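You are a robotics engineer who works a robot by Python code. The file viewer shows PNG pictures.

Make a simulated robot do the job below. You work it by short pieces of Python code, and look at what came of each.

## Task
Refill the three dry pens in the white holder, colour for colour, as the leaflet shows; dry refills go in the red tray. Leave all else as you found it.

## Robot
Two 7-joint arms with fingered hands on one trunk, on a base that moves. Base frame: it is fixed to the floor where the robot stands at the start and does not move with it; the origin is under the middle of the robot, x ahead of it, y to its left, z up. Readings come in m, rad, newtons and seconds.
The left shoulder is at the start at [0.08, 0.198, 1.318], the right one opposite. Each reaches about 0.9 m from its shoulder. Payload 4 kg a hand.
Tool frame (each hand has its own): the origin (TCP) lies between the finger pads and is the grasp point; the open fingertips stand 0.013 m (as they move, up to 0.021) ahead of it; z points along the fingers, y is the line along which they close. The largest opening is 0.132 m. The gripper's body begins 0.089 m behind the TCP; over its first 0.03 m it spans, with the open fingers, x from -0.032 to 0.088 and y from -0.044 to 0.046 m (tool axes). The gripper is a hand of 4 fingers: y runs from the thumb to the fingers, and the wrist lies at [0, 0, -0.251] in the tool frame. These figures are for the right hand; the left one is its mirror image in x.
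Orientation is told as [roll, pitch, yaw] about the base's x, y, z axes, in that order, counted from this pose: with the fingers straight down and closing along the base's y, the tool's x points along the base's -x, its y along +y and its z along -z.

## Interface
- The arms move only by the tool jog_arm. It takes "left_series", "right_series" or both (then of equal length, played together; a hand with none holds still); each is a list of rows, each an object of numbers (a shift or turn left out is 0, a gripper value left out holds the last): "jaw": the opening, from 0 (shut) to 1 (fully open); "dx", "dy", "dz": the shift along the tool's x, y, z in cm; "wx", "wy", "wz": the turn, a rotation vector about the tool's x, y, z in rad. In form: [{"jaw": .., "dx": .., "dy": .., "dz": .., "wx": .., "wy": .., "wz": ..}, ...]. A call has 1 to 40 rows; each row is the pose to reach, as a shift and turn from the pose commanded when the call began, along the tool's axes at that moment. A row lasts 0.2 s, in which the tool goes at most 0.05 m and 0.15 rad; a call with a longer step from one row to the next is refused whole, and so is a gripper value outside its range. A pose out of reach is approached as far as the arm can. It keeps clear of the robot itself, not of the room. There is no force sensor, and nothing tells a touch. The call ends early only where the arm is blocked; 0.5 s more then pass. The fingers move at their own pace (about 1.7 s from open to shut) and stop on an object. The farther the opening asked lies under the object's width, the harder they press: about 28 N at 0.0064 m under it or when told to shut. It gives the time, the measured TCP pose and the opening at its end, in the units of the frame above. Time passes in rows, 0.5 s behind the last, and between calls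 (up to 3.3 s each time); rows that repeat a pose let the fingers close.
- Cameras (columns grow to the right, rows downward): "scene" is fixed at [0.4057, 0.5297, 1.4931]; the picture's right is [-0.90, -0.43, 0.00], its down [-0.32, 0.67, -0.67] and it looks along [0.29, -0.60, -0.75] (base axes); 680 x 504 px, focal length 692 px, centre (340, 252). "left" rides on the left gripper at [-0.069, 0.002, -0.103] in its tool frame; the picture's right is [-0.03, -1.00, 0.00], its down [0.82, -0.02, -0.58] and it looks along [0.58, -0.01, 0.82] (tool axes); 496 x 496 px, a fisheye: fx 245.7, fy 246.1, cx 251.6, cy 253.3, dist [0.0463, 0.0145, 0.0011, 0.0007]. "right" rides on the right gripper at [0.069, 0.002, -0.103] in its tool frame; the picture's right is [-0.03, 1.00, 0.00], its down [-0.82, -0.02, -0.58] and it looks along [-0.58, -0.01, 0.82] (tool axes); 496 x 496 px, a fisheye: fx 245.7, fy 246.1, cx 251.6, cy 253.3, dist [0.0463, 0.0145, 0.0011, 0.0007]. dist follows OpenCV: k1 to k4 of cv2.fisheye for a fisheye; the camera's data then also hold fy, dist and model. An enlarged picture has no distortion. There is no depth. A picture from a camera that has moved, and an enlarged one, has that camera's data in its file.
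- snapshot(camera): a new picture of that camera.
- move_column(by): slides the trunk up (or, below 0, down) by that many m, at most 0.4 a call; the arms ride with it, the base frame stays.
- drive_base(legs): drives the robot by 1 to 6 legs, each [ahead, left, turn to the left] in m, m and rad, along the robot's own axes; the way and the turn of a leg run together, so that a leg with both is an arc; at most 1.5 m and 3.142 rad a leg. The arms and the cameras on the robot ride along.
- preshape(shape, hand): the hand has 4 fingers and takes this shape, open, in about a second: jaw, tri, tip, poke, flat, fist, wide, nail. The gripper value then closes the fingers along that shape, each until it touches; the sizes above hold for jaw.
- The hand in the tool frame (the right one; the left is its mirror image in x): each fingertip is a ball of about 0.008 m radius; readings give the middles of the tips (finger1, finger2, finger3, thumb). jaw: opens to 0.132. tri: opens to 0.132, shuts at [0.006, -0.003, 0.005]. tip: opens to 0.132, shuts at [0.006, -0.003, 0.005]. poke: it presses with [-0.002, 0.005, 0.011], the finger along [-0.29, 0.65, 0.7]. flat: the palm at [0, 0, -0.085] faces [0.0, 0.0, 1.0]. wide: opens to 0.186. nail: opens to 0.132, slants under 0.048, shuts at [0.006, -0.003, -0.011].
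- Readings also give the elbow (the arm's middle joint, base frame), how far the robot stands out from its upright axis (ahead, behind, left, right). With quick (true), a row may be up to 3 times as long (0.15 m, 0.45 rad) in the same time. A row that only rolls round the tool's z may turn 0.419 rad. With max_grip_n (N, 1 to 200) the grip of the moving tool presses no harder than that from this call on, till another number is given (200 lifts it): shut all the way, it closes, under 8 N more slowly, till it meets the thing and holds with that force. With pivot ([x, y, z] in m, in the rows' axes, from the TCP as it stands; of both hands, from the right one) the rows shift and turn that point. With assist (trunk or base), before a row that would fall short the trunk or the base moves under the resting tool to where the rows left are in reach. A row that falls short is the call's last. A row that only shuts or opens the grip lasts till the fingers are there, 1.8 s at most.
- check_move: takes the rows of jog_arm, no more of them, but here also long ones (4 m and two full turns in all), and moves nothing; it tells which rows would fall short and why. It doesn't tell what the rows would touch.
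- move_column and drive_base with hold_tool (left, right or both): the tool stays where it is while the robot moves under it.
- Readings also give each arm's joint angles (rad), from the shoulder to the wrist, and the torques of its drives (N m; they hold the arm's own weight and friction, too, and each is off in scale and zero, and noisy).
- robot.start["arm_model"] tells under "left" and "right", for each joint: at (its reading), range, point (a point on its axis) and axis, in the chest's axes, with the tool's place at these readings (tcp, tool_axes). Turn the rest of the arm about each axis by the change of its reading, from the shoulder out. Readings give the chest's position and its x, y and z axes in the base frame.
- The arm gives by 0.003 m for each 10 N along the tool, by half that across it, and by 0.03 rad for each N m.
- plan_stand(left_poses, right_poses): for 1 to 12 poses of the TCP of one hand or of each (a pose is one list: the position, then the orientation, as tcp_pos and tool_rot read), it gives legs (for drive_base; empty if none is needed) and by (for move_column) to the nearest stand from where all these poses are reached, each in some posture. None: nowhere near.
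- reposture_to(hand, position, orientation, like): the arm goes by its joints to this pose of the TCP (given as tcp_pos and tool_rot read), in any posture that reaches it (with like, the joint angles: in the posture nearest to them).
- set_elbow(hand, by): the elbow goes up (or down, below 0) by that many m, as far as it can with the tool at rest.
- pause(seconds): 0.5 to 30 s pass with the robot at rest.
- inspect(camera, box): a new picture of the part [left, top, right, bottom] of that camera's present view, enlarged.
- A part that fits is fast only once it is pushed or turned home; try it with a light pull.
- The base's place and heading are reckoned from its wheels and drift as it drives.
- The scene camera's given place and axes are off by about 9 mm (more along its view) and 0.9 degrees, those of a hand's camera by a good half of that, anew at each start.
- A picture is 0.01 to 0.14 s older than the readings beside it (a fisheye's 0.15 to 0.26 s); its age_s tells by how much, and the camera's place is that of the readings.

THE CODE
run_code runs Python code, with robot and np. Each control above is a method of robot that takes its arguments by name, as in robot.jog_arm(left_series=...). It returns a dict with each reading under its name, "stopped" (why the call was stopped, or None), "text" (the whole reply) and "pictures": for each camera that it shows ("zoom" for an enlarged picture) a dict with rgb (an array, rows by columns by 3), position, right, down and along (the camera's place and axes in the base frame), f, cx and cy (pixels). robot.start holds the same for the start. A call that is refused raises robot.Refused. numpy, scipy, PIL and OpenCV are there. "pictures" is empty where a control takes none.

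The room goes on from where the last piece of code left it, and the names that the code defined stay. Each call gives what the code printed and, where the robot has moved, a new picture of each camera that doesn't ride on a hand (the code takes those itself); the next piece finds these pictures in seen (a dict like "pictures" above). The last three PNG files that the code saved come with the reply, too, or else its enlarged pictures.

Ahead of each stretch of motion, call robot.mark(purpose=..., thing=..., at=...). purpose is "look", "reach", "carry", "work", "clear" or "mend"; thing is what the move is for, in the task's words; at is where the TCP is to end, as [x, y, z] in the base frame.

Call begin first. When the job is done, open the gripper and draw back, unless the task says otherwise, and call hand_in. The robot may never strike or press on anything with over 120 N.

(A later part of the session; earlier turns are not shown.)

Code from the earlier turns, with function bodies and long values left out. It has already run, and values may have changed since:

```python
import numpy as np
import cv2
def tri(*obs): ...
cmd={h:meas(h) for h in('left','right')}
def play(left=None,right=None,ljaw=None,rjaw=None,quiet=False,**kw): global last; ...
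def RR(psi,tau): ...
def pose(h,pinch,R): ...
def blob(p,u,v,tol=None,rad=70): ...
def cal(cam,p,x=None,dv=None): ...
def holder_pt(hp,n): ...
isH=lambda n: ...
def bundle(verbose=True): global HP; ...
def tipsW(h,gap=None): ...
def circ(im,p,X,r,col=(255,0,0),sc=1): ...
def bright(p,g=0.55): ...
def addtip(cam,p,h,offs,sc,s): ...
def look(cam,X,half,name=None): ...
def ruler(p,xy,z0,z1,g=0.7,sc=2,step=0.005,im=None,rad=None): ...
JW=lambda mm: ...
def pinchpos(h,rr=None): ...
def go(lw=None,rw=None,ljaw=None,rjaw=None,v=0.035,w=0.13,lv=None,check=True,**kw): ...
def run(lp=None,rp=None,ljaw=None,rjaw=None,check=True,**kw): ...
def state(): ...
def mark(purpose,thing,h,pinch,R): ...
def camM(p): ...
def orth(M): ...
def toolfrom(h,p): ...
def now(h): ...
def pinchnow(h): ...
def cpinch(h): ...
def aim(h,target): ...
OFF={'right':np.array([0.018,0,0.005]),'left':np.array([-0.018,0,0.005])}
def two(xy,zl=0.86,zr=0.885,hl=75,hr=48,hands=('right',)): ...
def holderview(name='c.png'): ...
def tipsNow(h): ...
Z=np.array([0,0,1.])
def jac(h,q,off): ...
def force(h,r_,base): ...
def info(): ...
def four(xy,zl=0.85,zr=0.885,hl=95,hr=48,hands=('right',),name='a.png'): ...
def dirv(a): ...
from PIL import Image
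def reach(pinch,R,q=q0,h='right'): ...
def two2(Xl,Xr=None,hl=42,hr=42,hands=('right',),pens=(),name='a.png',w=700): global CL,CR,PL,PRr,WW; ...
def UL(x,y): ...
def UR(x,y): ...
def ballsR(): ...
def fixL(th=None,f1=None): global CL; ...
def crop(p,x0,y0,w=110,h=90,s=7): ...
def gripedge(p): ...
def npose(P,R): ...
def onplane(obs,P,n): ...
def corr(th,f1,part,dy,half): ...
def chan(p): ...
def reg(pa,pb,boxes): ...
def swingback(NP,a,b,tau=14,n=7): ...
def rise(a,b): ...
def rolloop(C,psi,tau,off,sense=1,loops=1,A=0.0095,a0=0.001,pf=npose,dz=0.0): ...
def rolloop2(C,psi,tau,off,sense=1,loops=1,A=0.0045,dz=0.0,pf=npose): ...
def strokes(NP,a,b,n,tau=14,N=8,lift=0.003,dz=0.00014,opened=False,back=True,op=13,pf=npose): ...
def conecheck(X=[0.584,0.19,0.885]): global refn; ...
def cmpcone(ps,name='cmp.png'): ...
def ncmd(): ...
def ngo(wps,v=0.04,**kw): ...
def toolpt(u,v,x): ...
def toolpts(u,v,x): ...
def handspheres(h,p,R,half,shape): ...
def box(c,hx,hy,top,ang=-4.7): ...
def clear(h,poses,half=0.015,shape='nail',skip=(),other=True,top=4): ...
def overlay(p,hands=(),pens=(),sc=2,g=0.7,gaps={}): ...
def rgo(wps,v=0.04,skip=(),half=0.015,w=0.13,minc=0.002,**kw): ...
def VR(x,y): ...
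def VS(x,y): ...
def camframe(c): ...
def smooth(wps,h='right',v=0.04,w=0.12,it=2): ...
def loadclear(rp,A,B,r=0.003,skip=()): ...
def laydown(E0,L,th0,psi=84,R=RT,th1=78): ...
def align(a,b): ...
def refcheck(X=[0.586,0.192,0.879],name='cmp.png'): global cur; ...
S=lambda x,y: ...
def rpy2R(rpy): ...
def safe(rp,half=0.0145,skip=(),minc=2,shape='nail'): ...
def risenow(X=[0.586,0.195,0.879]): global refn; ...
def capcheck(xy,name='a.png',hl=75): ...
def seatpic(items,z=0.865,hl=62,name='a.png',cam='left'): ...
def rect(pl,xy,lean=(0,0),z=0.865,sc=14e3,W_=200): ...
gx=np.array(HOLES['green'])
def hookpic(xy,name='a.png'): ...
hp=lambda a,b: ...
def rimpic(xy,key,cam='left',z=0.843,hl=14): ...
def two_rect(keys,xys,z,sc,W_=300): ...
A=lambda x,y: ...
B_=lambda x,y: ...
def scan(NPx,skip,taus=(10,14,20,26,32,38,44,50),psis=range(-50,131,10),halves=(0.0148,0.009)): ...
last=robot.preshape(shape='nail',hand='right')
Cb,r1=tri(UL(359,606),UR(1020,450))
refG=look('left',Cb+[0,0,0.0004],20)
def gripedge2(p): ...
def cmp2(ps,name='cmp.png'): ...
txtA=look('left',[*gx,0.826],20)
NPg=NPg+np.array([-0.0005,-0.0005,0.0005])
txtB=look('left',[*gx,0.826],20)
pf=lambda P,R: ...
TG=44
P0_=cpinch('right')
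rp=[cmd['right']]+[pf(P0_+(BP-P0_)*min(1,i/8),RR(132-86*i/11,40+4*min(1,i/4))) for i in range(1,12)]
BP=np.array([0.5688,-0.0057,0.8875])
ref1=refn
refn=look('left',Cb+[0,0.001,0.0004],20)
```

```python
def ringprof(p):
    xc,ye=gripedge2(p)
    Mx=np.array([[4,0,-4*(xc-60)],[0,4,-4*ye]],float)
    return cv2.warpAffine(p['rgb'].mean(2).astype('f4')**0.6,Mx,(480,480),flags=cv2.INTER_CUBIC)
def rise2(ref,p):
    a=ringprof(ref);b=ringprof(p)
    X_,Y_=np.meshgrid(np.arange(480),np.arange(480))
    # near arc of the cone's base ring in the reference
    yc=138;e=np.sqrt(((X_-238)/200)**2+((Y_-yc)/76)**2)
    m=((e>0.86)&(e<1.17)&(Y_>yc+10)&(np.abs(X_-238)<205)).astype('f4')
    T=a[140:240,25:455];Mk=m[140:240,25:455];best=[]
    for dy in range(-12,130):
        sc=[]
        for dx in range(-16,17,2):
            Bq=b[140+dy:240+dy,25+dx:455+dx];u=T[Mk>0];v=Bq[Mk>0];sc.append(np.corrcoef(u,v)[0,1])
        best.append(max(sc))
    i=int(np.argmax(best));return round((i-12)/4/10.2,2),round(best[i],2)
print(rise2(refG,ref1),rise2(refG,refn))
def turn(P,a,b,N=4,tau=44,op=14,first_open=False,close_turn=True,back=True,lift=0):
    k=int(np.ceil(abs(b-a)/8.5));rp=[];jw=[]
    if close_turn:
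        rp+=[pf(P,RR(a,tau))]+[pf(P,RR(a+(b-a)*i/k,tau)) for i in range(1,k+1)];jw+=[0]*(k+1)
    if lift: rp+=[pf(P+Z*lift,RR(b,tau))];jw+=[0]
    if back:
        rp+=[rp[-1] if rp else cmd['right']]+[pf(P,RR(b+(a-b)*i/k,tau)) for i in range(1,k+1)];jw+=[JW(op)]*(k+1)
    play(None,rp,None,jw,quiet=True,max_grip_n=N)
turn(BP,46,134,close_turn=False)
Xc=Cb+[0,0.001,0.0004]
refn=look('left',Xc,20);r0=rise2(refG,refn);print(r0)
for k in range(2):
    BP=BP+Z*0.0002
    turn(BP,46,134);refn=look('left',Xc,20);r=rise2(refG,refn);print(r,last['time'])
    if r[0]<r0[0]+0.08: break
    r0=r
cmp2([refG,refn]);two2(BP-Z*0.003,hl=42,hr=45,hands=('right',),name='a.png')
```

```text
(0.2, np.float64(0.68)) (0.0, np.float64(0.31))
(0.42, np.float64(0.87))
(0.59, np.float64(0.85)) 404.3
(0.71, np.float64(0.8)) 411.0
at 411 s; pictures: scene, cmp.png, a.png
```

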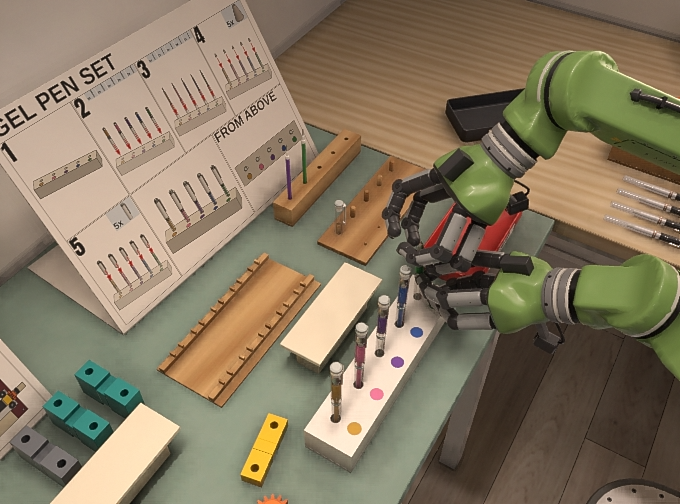

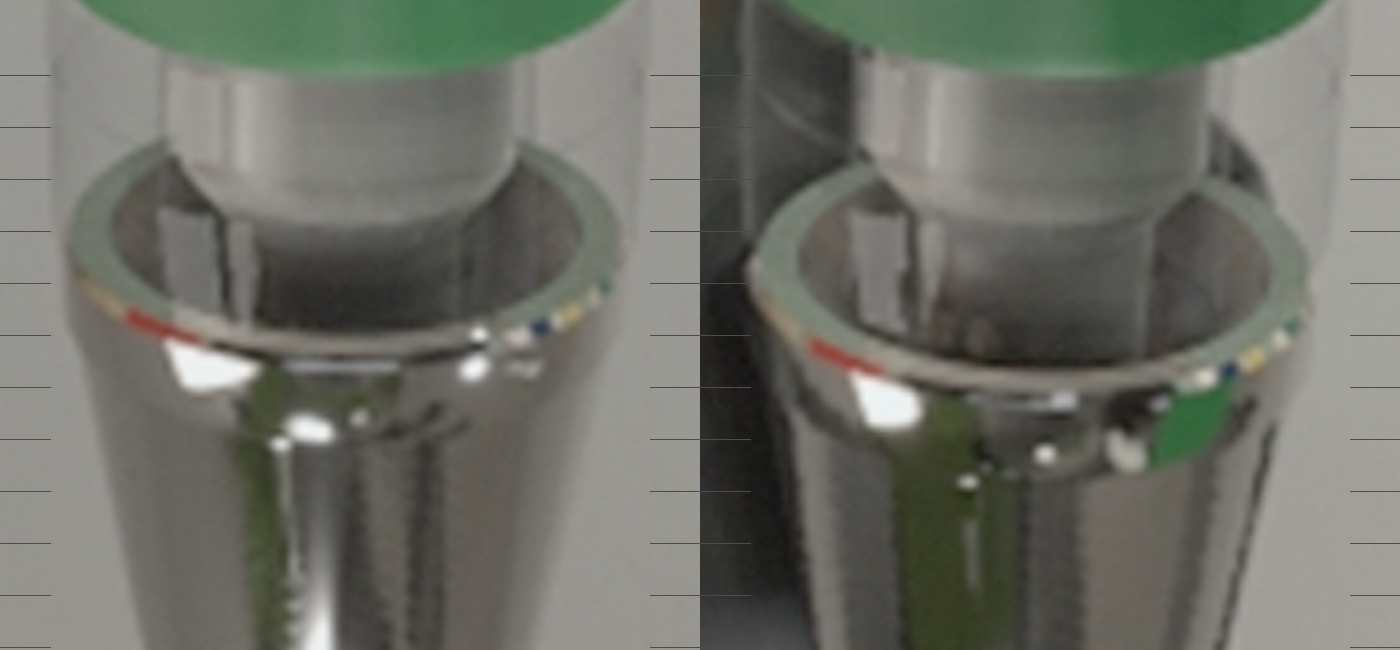

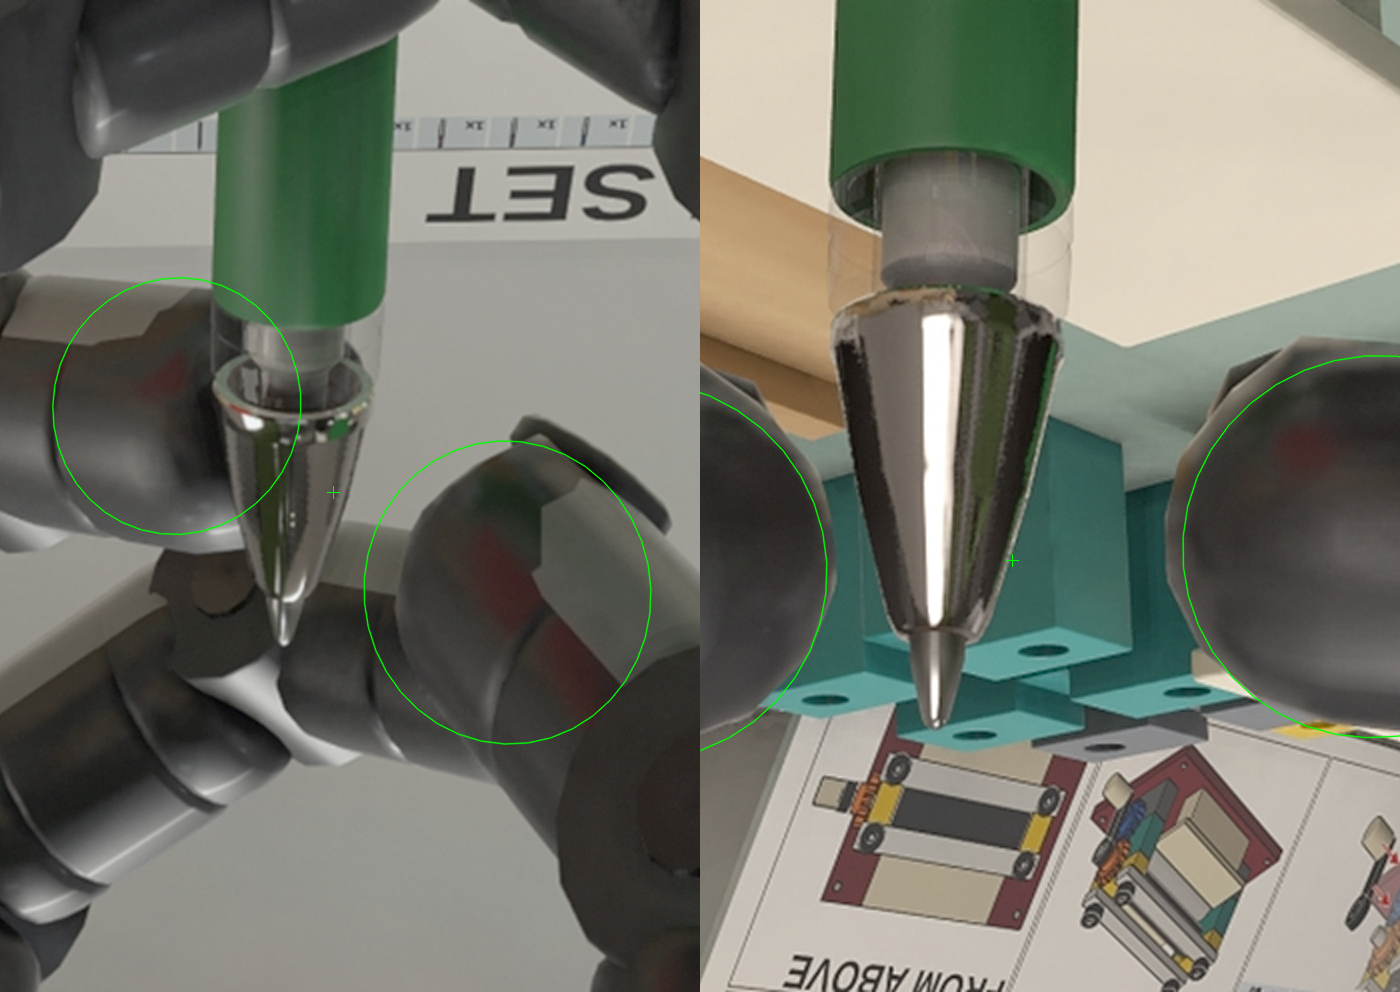

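```python
info();print(last['left_fingertips'])
txtB=look('left',[*gx,0.826],20)
pl=look('left',[*gx,0.85],50)
p=look('scene',[*gx,0.84],25)
Image.fromarray(np.hstack([np.vstack([bright(txtA,0.6),bright(txtB,0.6)]),overlay(pl,(),[(gx,0.83,0.88)])[:,146:846],overlay(p,())[:992,330:1030]])).save('a.png')
print(tri(UL(294,388),UR(947,335)))
```

```text
tips [ 5.8  6.3 -1.8  1.3 -9.8  5.6 -6.   5.1] [ 15.2 -11.6  14.8 -11.6 -15.4 -11.6 -15.8 -10.9]
F L [ 6.1 -0.9  1.5] R [ 1.1  1.  -1.5]
[ 0.5379 -0.0067  0.8131] [ 0.5696 -0.0071  0.8872]
[[-0.0182, 0.0058, 0.0063], [0.0187, -0.0018, 0.0013], [0.018, -0.0098, 0.0056], [-0.0194, -0.006, 0.0051]]
(array([ 0.5688, -0.0103,  0.8793]), [0.0013, 0.0013])
at 411 s; pictures: a.png
```

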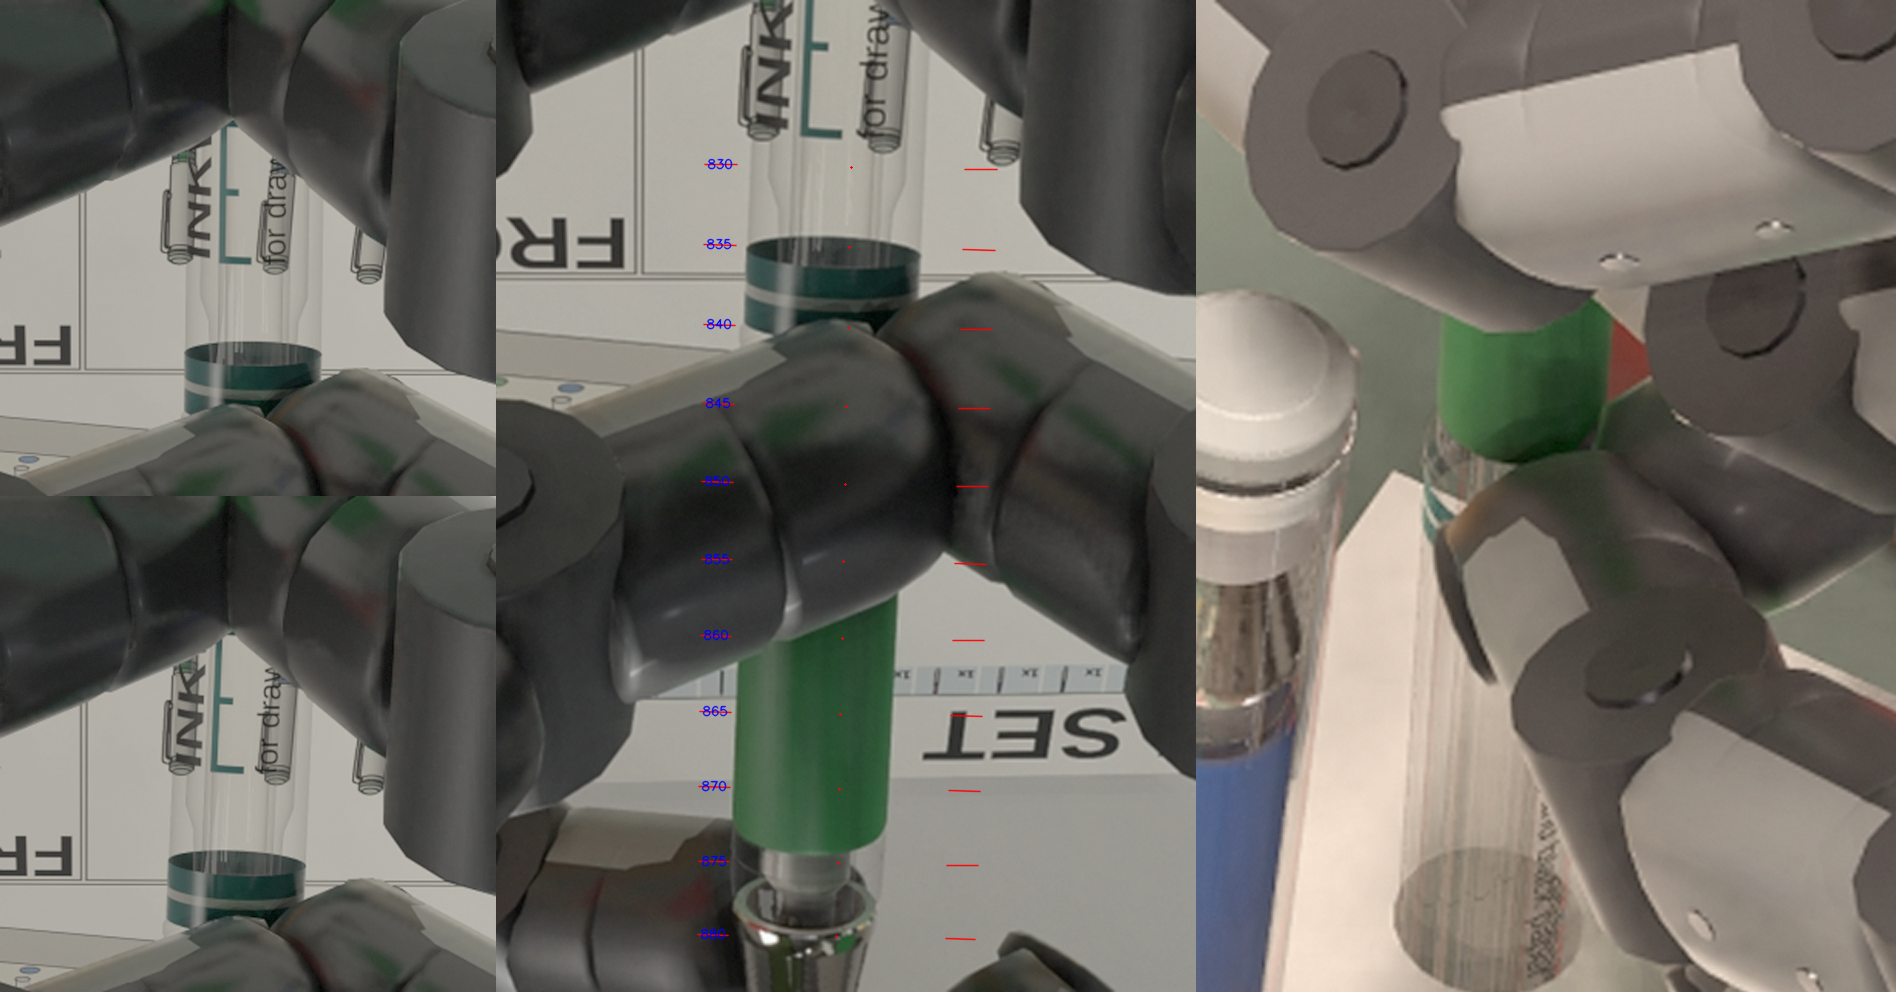

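```python
def barrel_y(p,x):
    xc,ye=gripedge2(p);return onplane((cal('left',p),xc,ye-12),np.array([x,0,0]),np.array([1.,0,0]))[1]
print(barrel_y(refn,0.5686),barrel_y(refG,0.5686))
r0=(0.71,)
for k in range(3):
    y=barrel_y(refn,0.5686)
    BP=np.array([0.5688,y-0.0003,0.8870+r0[0]/1000]);Xc=np.array([0.569,y,0.879])
    turn(BP,46,134,N=5);refn=look('left',Xc,20);r=rise2(refG,refn);print(r,last['time'],BP,barrel_y(refn,0.5686))
    if r[0]<r0[0]+0.08 or barrel_y(refn,0.5686)<-0.0115: break
    r0=r
cmp2([refG,refn]);two2(BP-Z*0.003,hl=42,hr=45,hands=('right',),name='a.png');info()
```

```text
-0.009300352023150639 -0.0064618608746644
(0.88, np.float64(0.76)) 417.0 [ 0.5688 -0.0096  0.8877] -0.010407719499360622
(1.03, np.float64(0.76)) 423.0 [ 0.5688 -0.0107  0.8879] -0.01067059643316423
(2.33, np.float64(0.35)) 429.5 [ 0.5688 -0.011   0.888 ] -0.011997365606436904
tips [  4.8   6.   -1.8   1.3 -10.5   6.2  -6.9   4.9] [ 14.6 -11.2  14.  -11.2 -14.3 -10.6 -15.8 -11.3]
F L [ 4.9 -0.5  1.7] R [ 2.4  2.2 -3.1]
[ 0.5377 -0.006   0.813 ] [ 0.5694 -0.0114  0.8881]
at 430 s; pictures: scene, cmp.png, a.png
```

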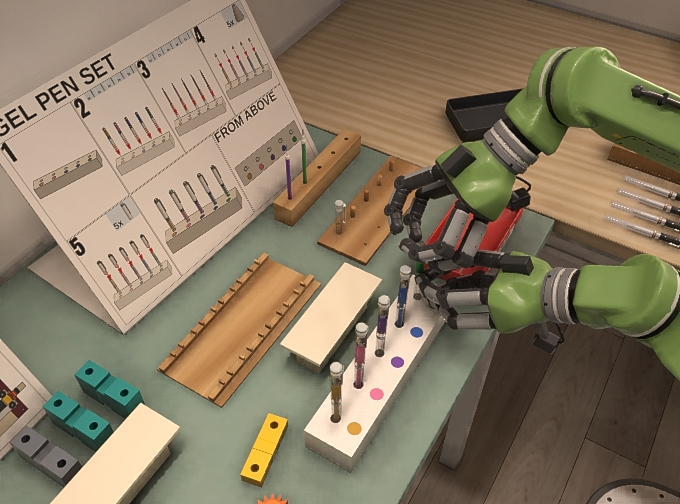

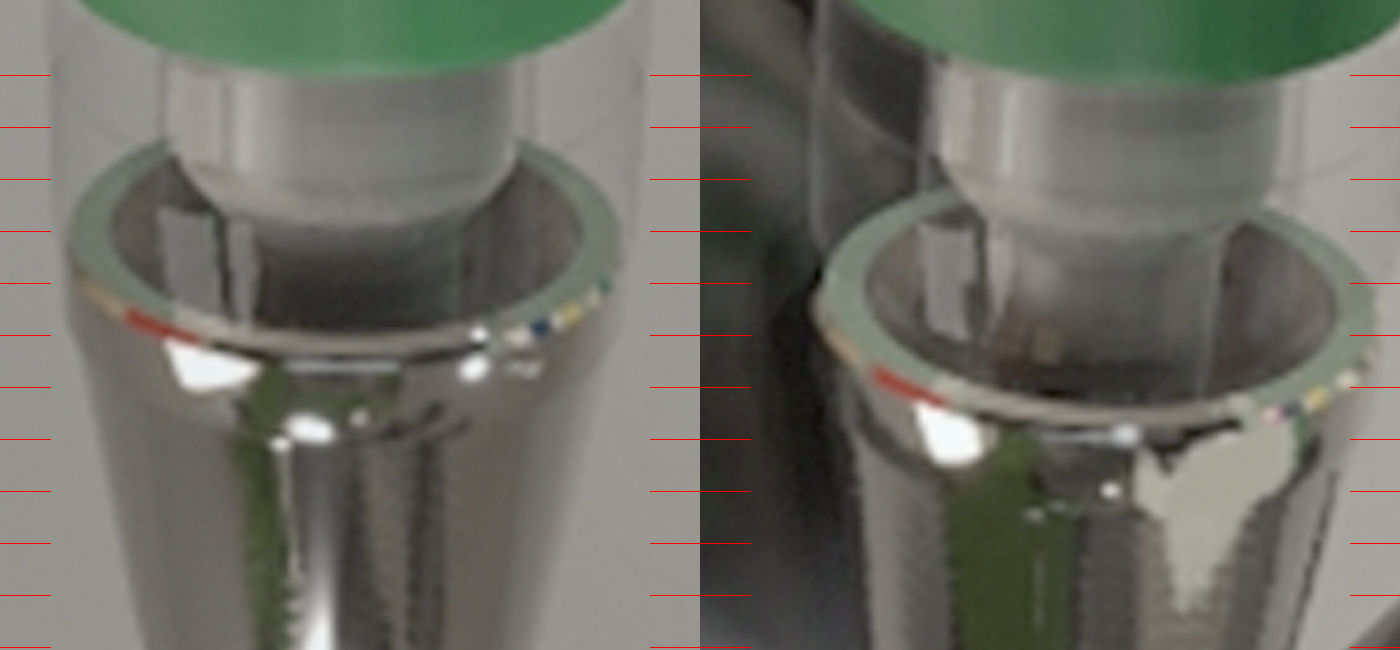

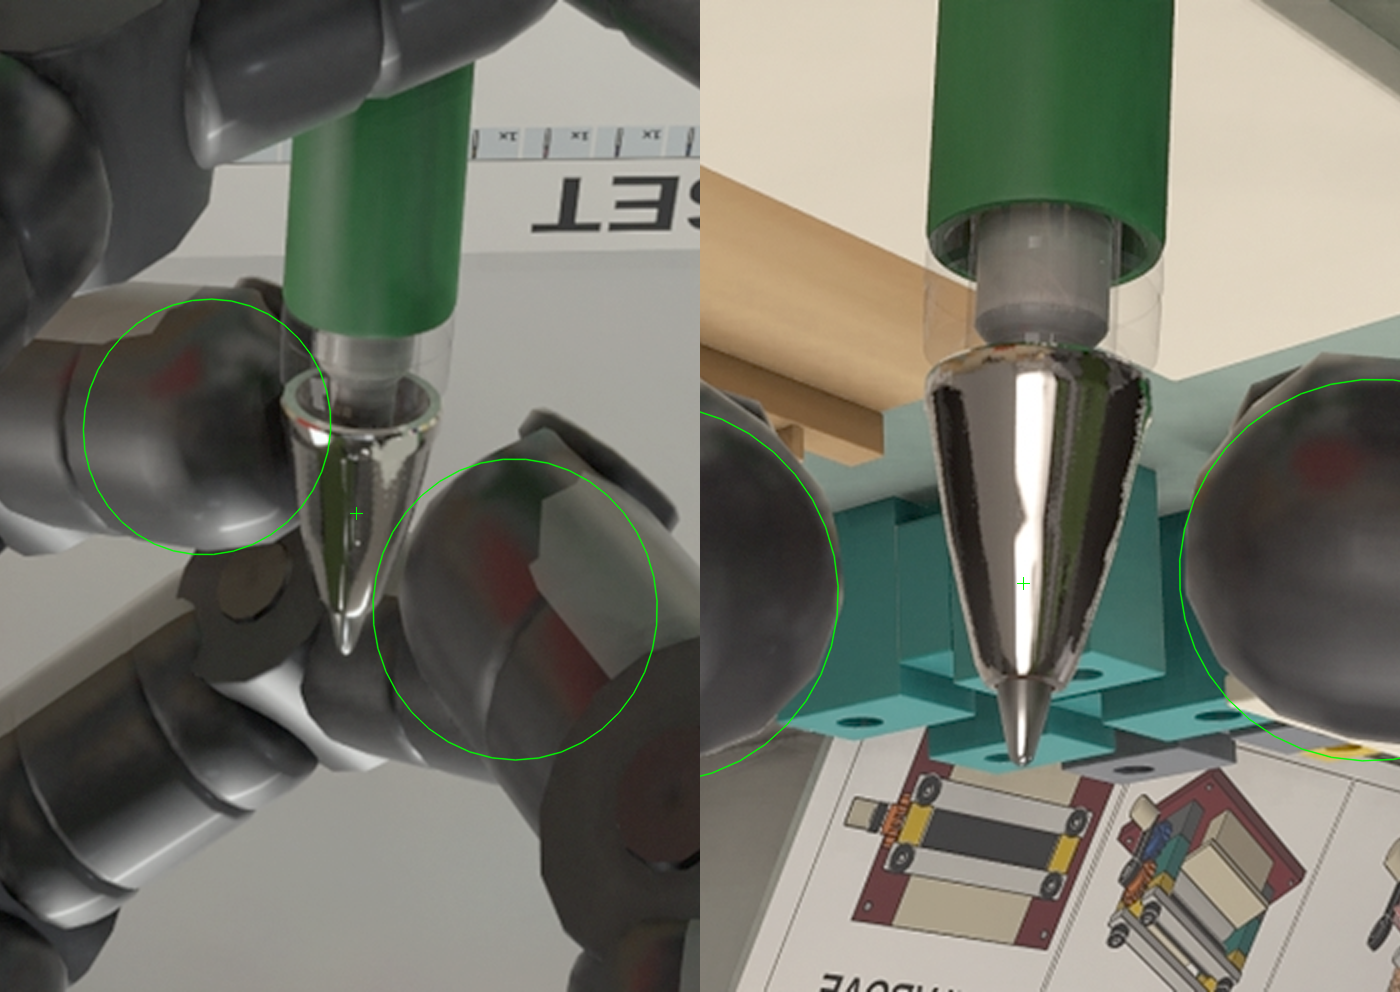

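```python
def gripedge2(p):
    im=cv2.GaussianBlur(p['rgb'].astype('f4'),(0,0),1.0);s=np.abs(im[...,1]-(im[...,0]+im[...,2])/2)
    hi0=np.percentile(s[120:180,190:310],70);m=s>hi0*0.4
    rows=np.where(m[:280,150:350].sum(1)>80)[0];y1=rows.max()
    prof=s[y1-32:y1-22].mean(0);c=np.convolve(np.minimum(prof,hi0*0.5),np.ones(120),'same');xc=float(np.argmax(c))-0.5
    col=s[y1-12:y1+20,int(xc)-10:int(xc)+11].mean(1);hi=col[:4].mean();lo=col[-3:].mean()
    i=np.where(col<(hi+lo)/2)[0][0];ye=y1-12+i-1+(col[i-1]-(hi+lo)/2)/(col[i-1]-col[i])
    return xc,ye
r0=rise2(refG,refn);print(r0,gripedge2(refG),gripedge2(refn),barrel_y(refn,0.5686))
for k in range(3):
    y=barrel_y(refn,0.5686)
    BP=np.array([0.5682,y+0.0003,0.8870+r0[0]/1000]);Xc=np.array([0.569,y,0.879])
    turn(BP,46,134,N=5);refn=look('left',Xc,20);r=rise2(refG,refn);print(r,last['time'],BP,barrel_y(refn,0.5686))
    if r[0]<r0[0]+0.08 or r[0]>1.7 or r[1]<0.5: break
    r0=r
cmp2([refG,refn]);two2(BP-Z*0.003,hl=42,hr=45,hands=('right',),name='a.png');info()
```

```text
(1.2, np.float64(0.73)) (247.5, np.float64(201.9861496090889)) (248.5, np.float64(217.40173035860062)) -0.01080550794443759
(1.37, np.float64(0.72)) 436.0 [ 0.5682 -0.0105  0.8882] -0.010972173234060446
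(1.52, np.float64(0.7)) 442.5 [ 0.5682 -0.0107  0.8884] -0.011000739660557219
(1.76, np.float64(0.67)) 449.0 [ 0.5682 -0.0107  0.8885] -0.010917142077252853
tips [  5.2   5.5  -2.3   0.7 -10.5   6.2  -5.5   5.4] [ 14.7 -11.3  15.4 -10.9 -15.  -11.4 -15.3  -9.9]
F L [ 4.1 -0.9  1.9] R [ 0.3  0.5 -0.9]
[ 0.5379 -0.0059  0.813 ] [ 0.5683 -0.009   0.8888]
at 449 s; pictures: scene, cmp.png, a.png
```

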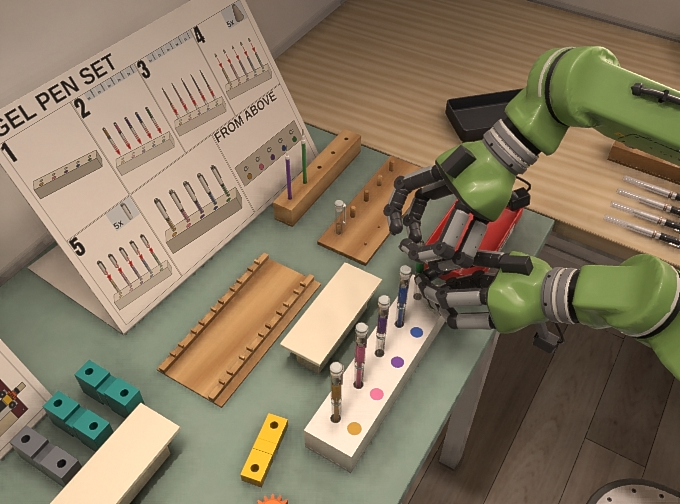

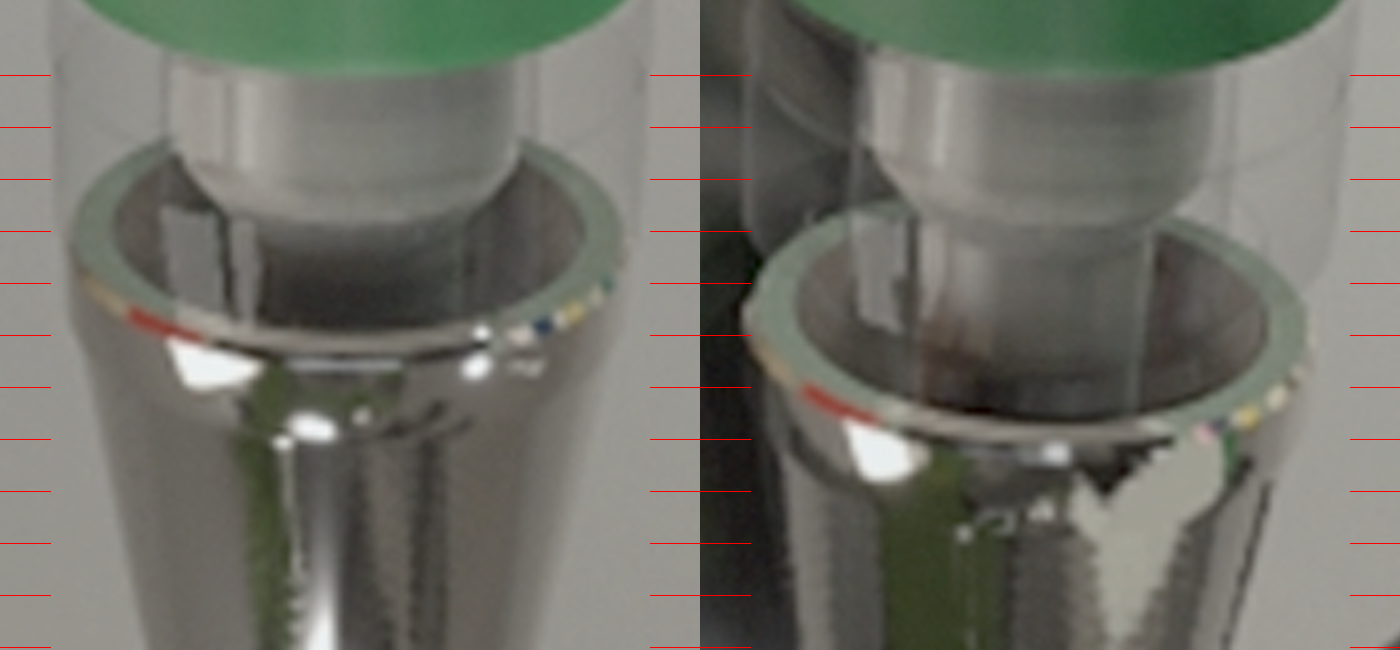

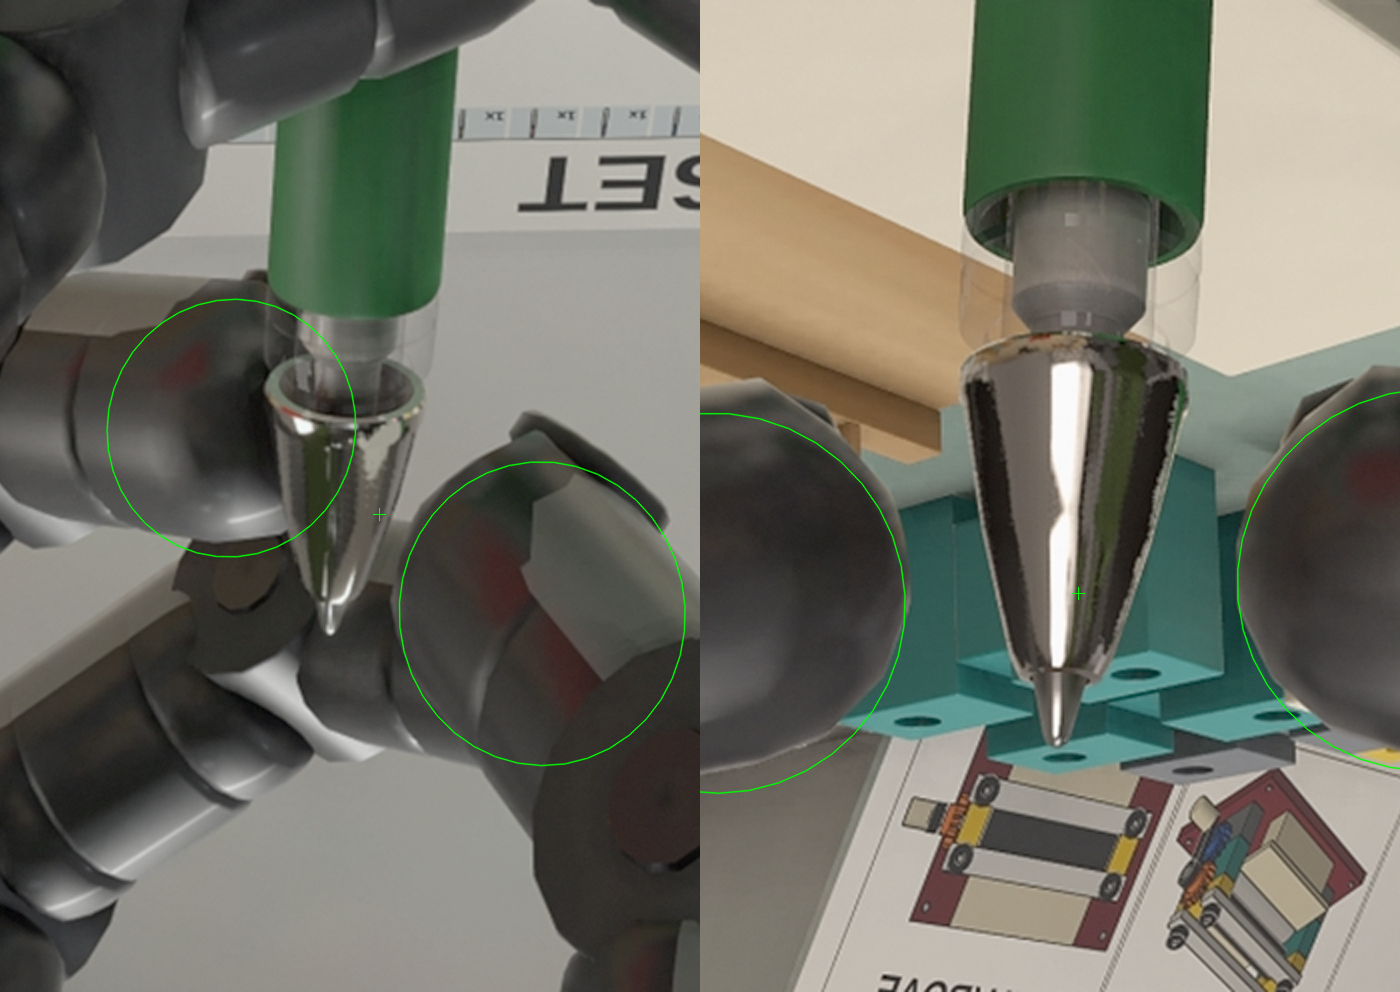

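```python
BP=np.array([0.5677,-0.0120,0.8886]);axg=np.array([0.045,-0.045,1])
rp=[pf(BP,RR(46,44))]*2+[pf(BP+axg*0.004*(i/8)**2,RR(46+8.4*i,44)) for i in range(1,9)]
run(None,rp,rjaw=[JW(14),0],max_grip_n=3)
two2(BP-Z*0.003,hl=42,hr=45,hands=(),name='a.png');info()
```

```text
left t 451.9 pinch [ 0.5401 -0.0065  0.8132] err [-2.2  2.3 -0.2] [-0.001 -0.004  0.002] gap 0.0 tips y [0.0056, -0.0023, -0.0105, -0.0055]
right t 451.9 pinch [ 0.5681 -0.0111  0.8913] err [ 0.2  1.1 -1.2] [ 0.003  0.002 -0.   ] gap 0.0006 tips y [0.011, 0.0062, -0.0068, -0.0097]
tips [  5.6   6.4  -2.3   0.7 -10.5   6.2  -5.5   5.4] [ 11.   -9.8   6.2 -12.1  -6.8 -11.7  -9.7 -11.2]
F L [ 9.7 -1.4 -1.7] R [-2.5 -2.1  5.4]
[ 0.5379 -0.0061  0.813 ] [ 0.569  -0.0099  0.8916]
at 452 s; pictures: scene, a.png
```

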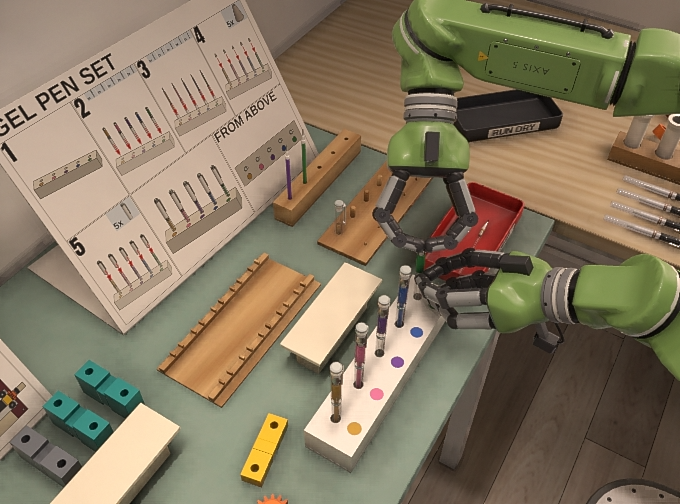

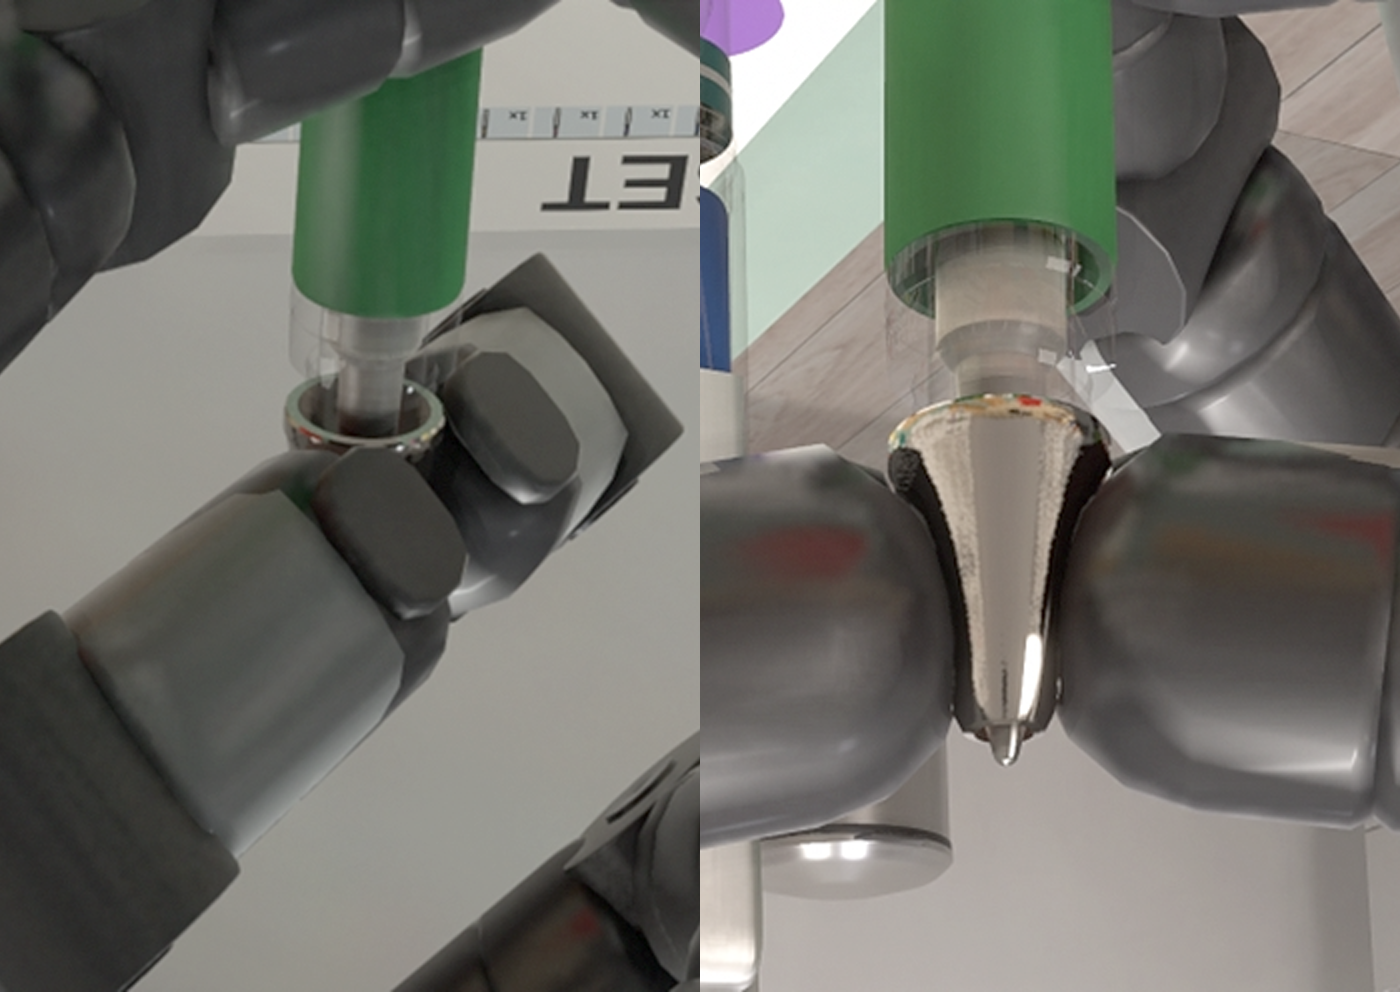

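```python
P0_=cpinch('right');Rn=cmd['right'][1]
mark('carry','green pen cone to a peg','right',[0.666,-0.166,0.778],RR(30,44))
rp=[pf(P0_+axg*z,RR(113.2-a,44)) for z,a in ((0.003,0),(0.008,1),(0.015,4),(0.021,11),(0.025,19),(0.027,27))]
run(None,rp,rjaw=0,max_grip_n=2)
two2(pinchnow('right')-Z*0.014,hl=42,hr=45,hands=(),name='a.png');info()
```

```text
left t 453.6 pinch [ 0.5401 -0.0065  0.8132] err [-2.2  2.3 -0.2] [ 0.    -0.004  0.004] gap 0.0 tips y [0.0056, -0.0023, -0.0105, -0.0055]
right t 453.6 pinch [ 0.5705 -0.0131  0.9207] err [1.4 0.3 1.1] [-0.002  0.003 -0.002] gap 0.0011 tips y [0.0084, 0.0072, -0.0068, -0.0097]
tips [  5.6   6.4  -2.3   0.7 -10.5   6.2  -5.5   5.4] [  8.4 -11.2   7.2 -10.6  -6.8 -11.7  -9.7 -11.2]
F L [ 6.2 -1.   0.5] R [-0.5  0.5  1.2]
[ 0.5379 -0.0061  0.813 ] [ 0.57   -0.0119  0.9205]
at 454 s; pictures: scene, a.png
```

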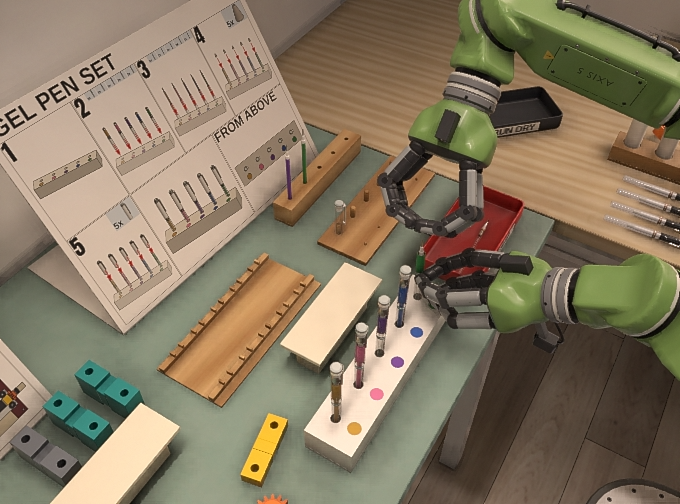

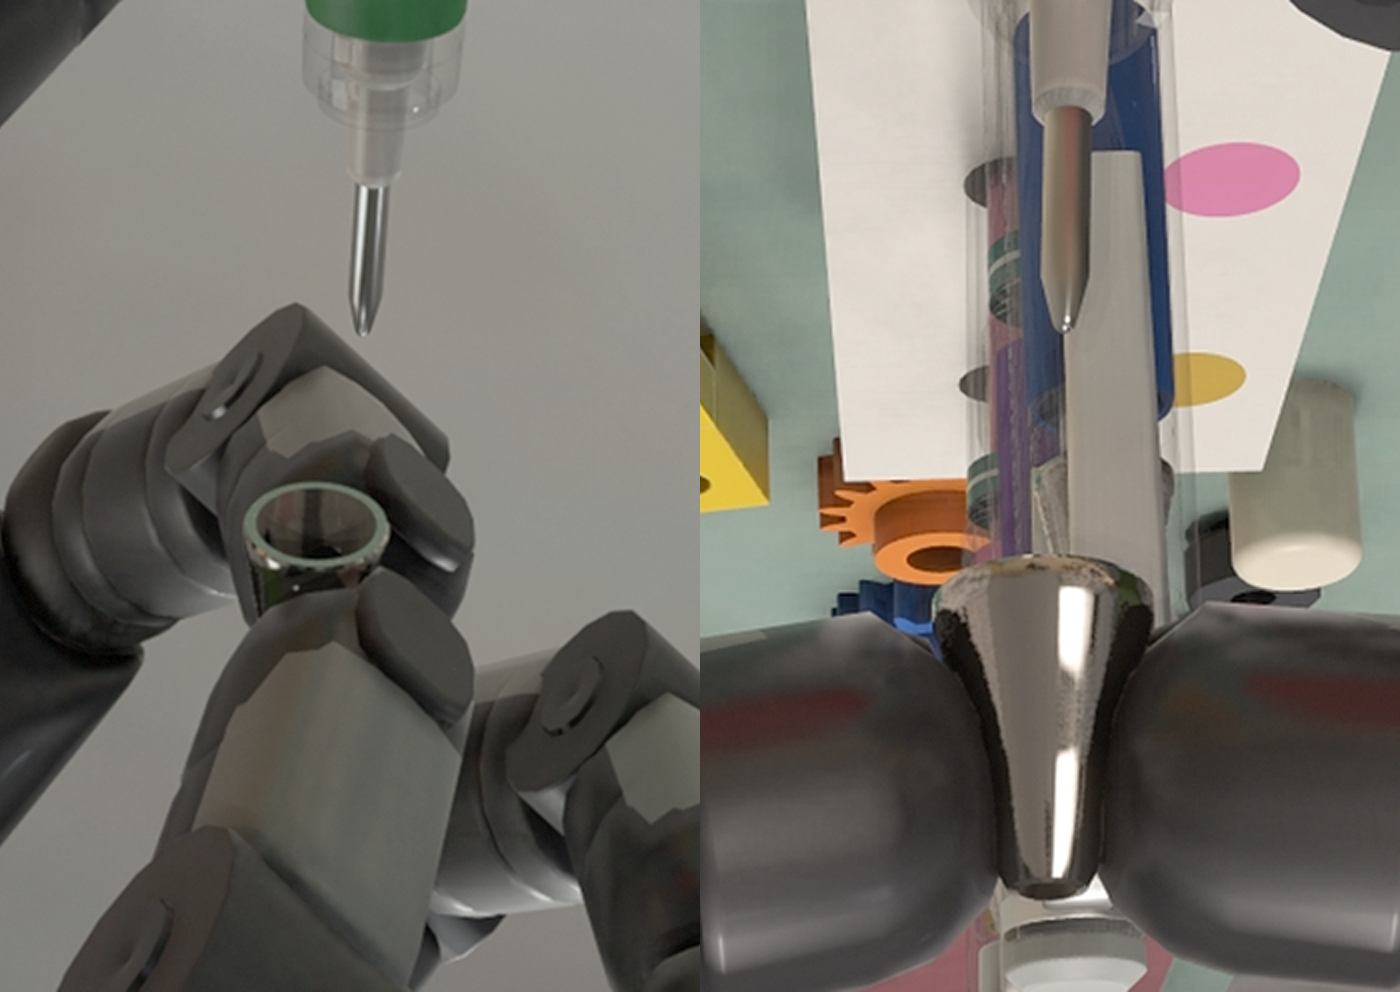

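```python
Cm,res=tri(UL(316,524),UR(1042,600));t,R=now('right');Cmt=R.T@(Cm-t);print(Cm,res,Cm-pinchnow('right'))
Tp,r2=tri(UL(362,334),UR(1066,330));Nk,r3=tri(UL(374,175),UR(1069,100));print('tip',Tp,r2,'neck top',Nk,r3)
RC=RR(30,44);pegS=np.array([0.6658,-0.1660,0.774])
tgt=pegS+Z*0.004-RC@(Cmt-OFF['right']);print(tgt)
Pr=cpinch('right')
rp=smooth([(Pr+[0.035,-0.07,0.0],RR(60,44)),(tgt+Z*0.06,RC),(tgt,RC)],v=0.035)
safe(rp,half=0.009,skip=('green','S2'))
run(None,rp,rjaw=0)
pr=look('right',pegS+Z*0.005,40);a=overlay(pr,('right',))
p=look('scene',pegS+Z*0.005,22);b=overlay(p,('right',))
Image.fromarray(np.hstack([a[:,146:846],b[:992,330:1030]])).save('a.png')
```

```text
[ 0.5701 -0.0149  0.9114] [0.0001, 0.0001] [ 0.0001 -0.003  -0.0091]
tip [ 0.5688 -0.0117  0.8973] [0.0004, 0.0004] neck top [ 0.5682 -0.0111  0.8858] [0.0002, 0.0002]
[ 0.6682 -0.1642  0.7871]
11 rows; board 7(workFnail,row 10); S3 16(workT1,row 10); S1 17(workF0,row 10); P2 17(idleT0,row 10)
left t 456.5 pinch [ 0.5392 -0.0074  0.8124] err [-3.1  1.4 -1. ] [ 0.    -0.004  0.004] gap 0.0 tips y [0.0056, -0.0023, -0.0105, -0.0055]
right t 456.5 pinch [ 0.6703 -0.1654  0.7852] err [ 2.  -1.2 -1.9] [0.001 0.003 0.   ] gap 0.001 tips y [0.0084, 0.0072, -0.0068, -0.0097]
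at 456 s; pictures: scene, a.png
```

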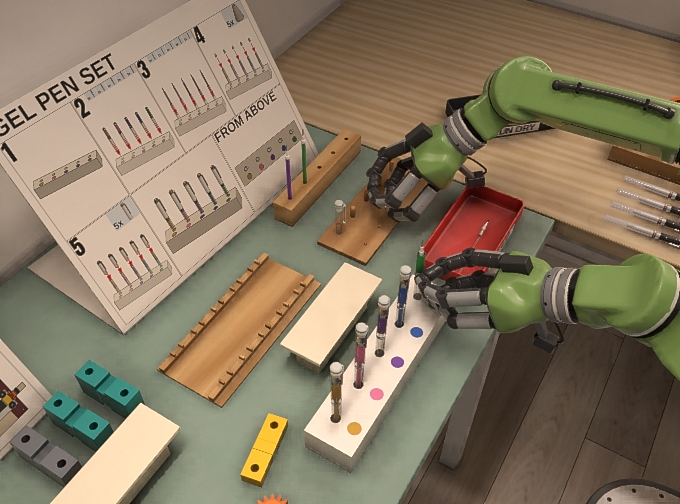

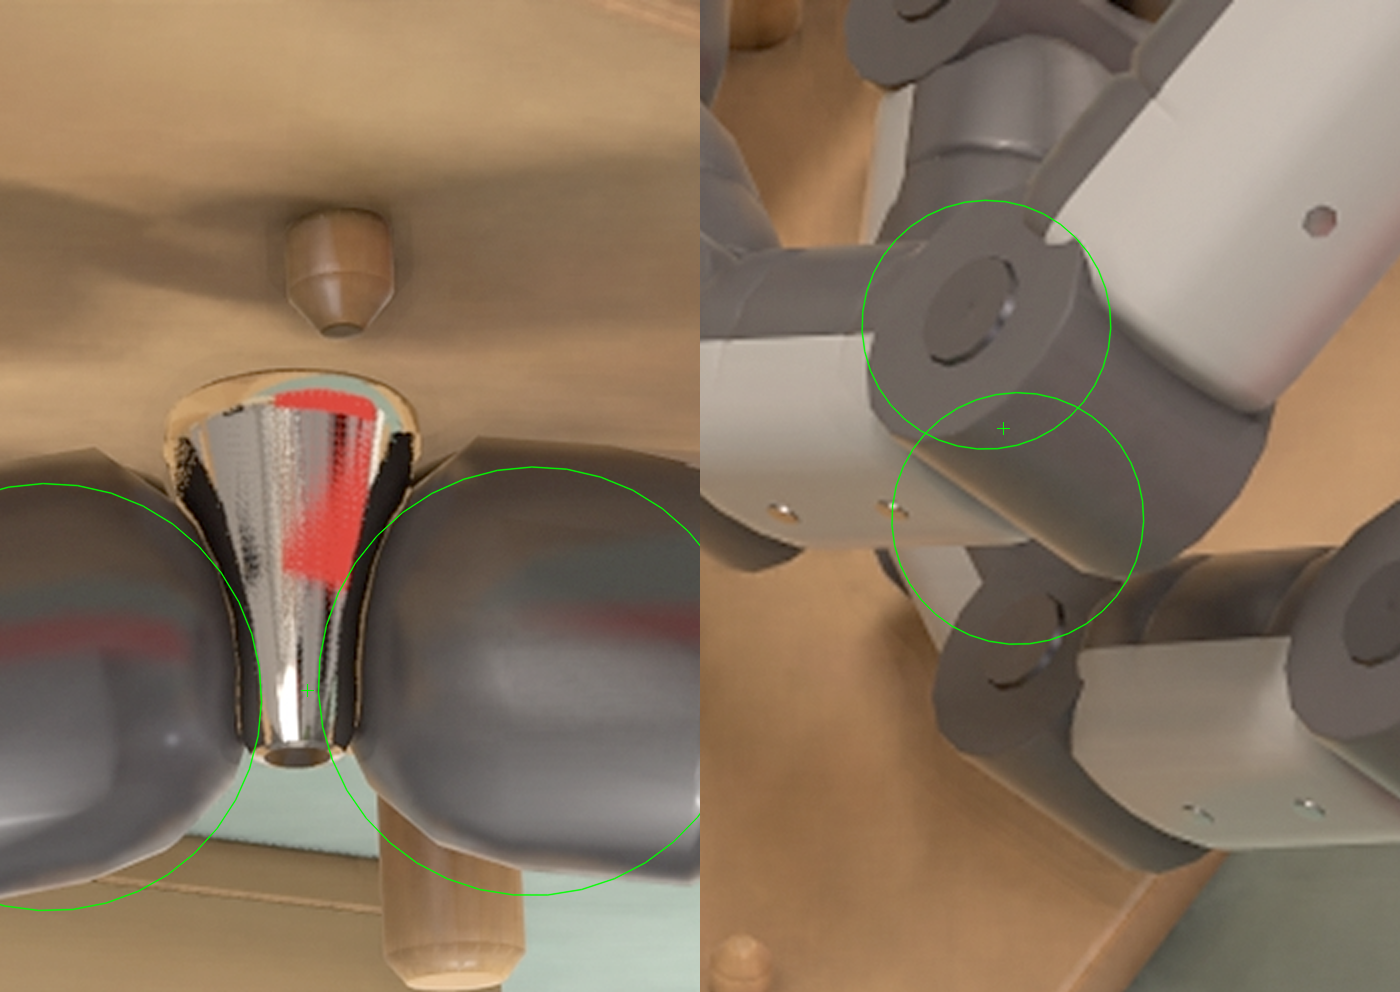

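```python
P1=cpinch('right')+dirv(120)*0.0018-dirv(30)*0.0008
BR=np.array(last['right_joint torques'])
run(None,[pf(P1-Z*z,RC) for z in (0.0005,0.003,0.0058,0.0072)],rjaw=0)
info();CONEPOSE=cpinch('right').copy()
pr=look('right',pegS+Z*0.003,40);a=overlay(pr,('right',))
Image.fromarray(a).save('a.png')
```

```text
left t 458.5 pinch [ 0.5392 -0.0072  0.8124] err [-3.1  1.6 -1. ] [ 0.    -0.004  0.004] gap 0.0 tips y [0.0056, -0.0023, -0.0105, -0.0055]
right t 458.5 pinch [ 0.6683 -0.1621  0.7796] err [ 1.7  1.  -0.4] [-0.     0.003 -0.001] gap 0.001 tips y [0.0084, 0.0072, -0.0068, -0.0097]
tips [  5.6   6.4  -2.3   0.7 -10.5   6.2  -5.5   5.4] [  8.4 -11.2   7.2 -10.6  -6.8 -11.7  -9.7 -11.2]
F L [ 7.4 -1.7 -0.5] R [-0.8 -0.1  0.8]
[ 0.539  -0.0061  0.8132] [ 0.6682 -0.1628  0.7802]
at 459 s; pictures: scene, a.png
```

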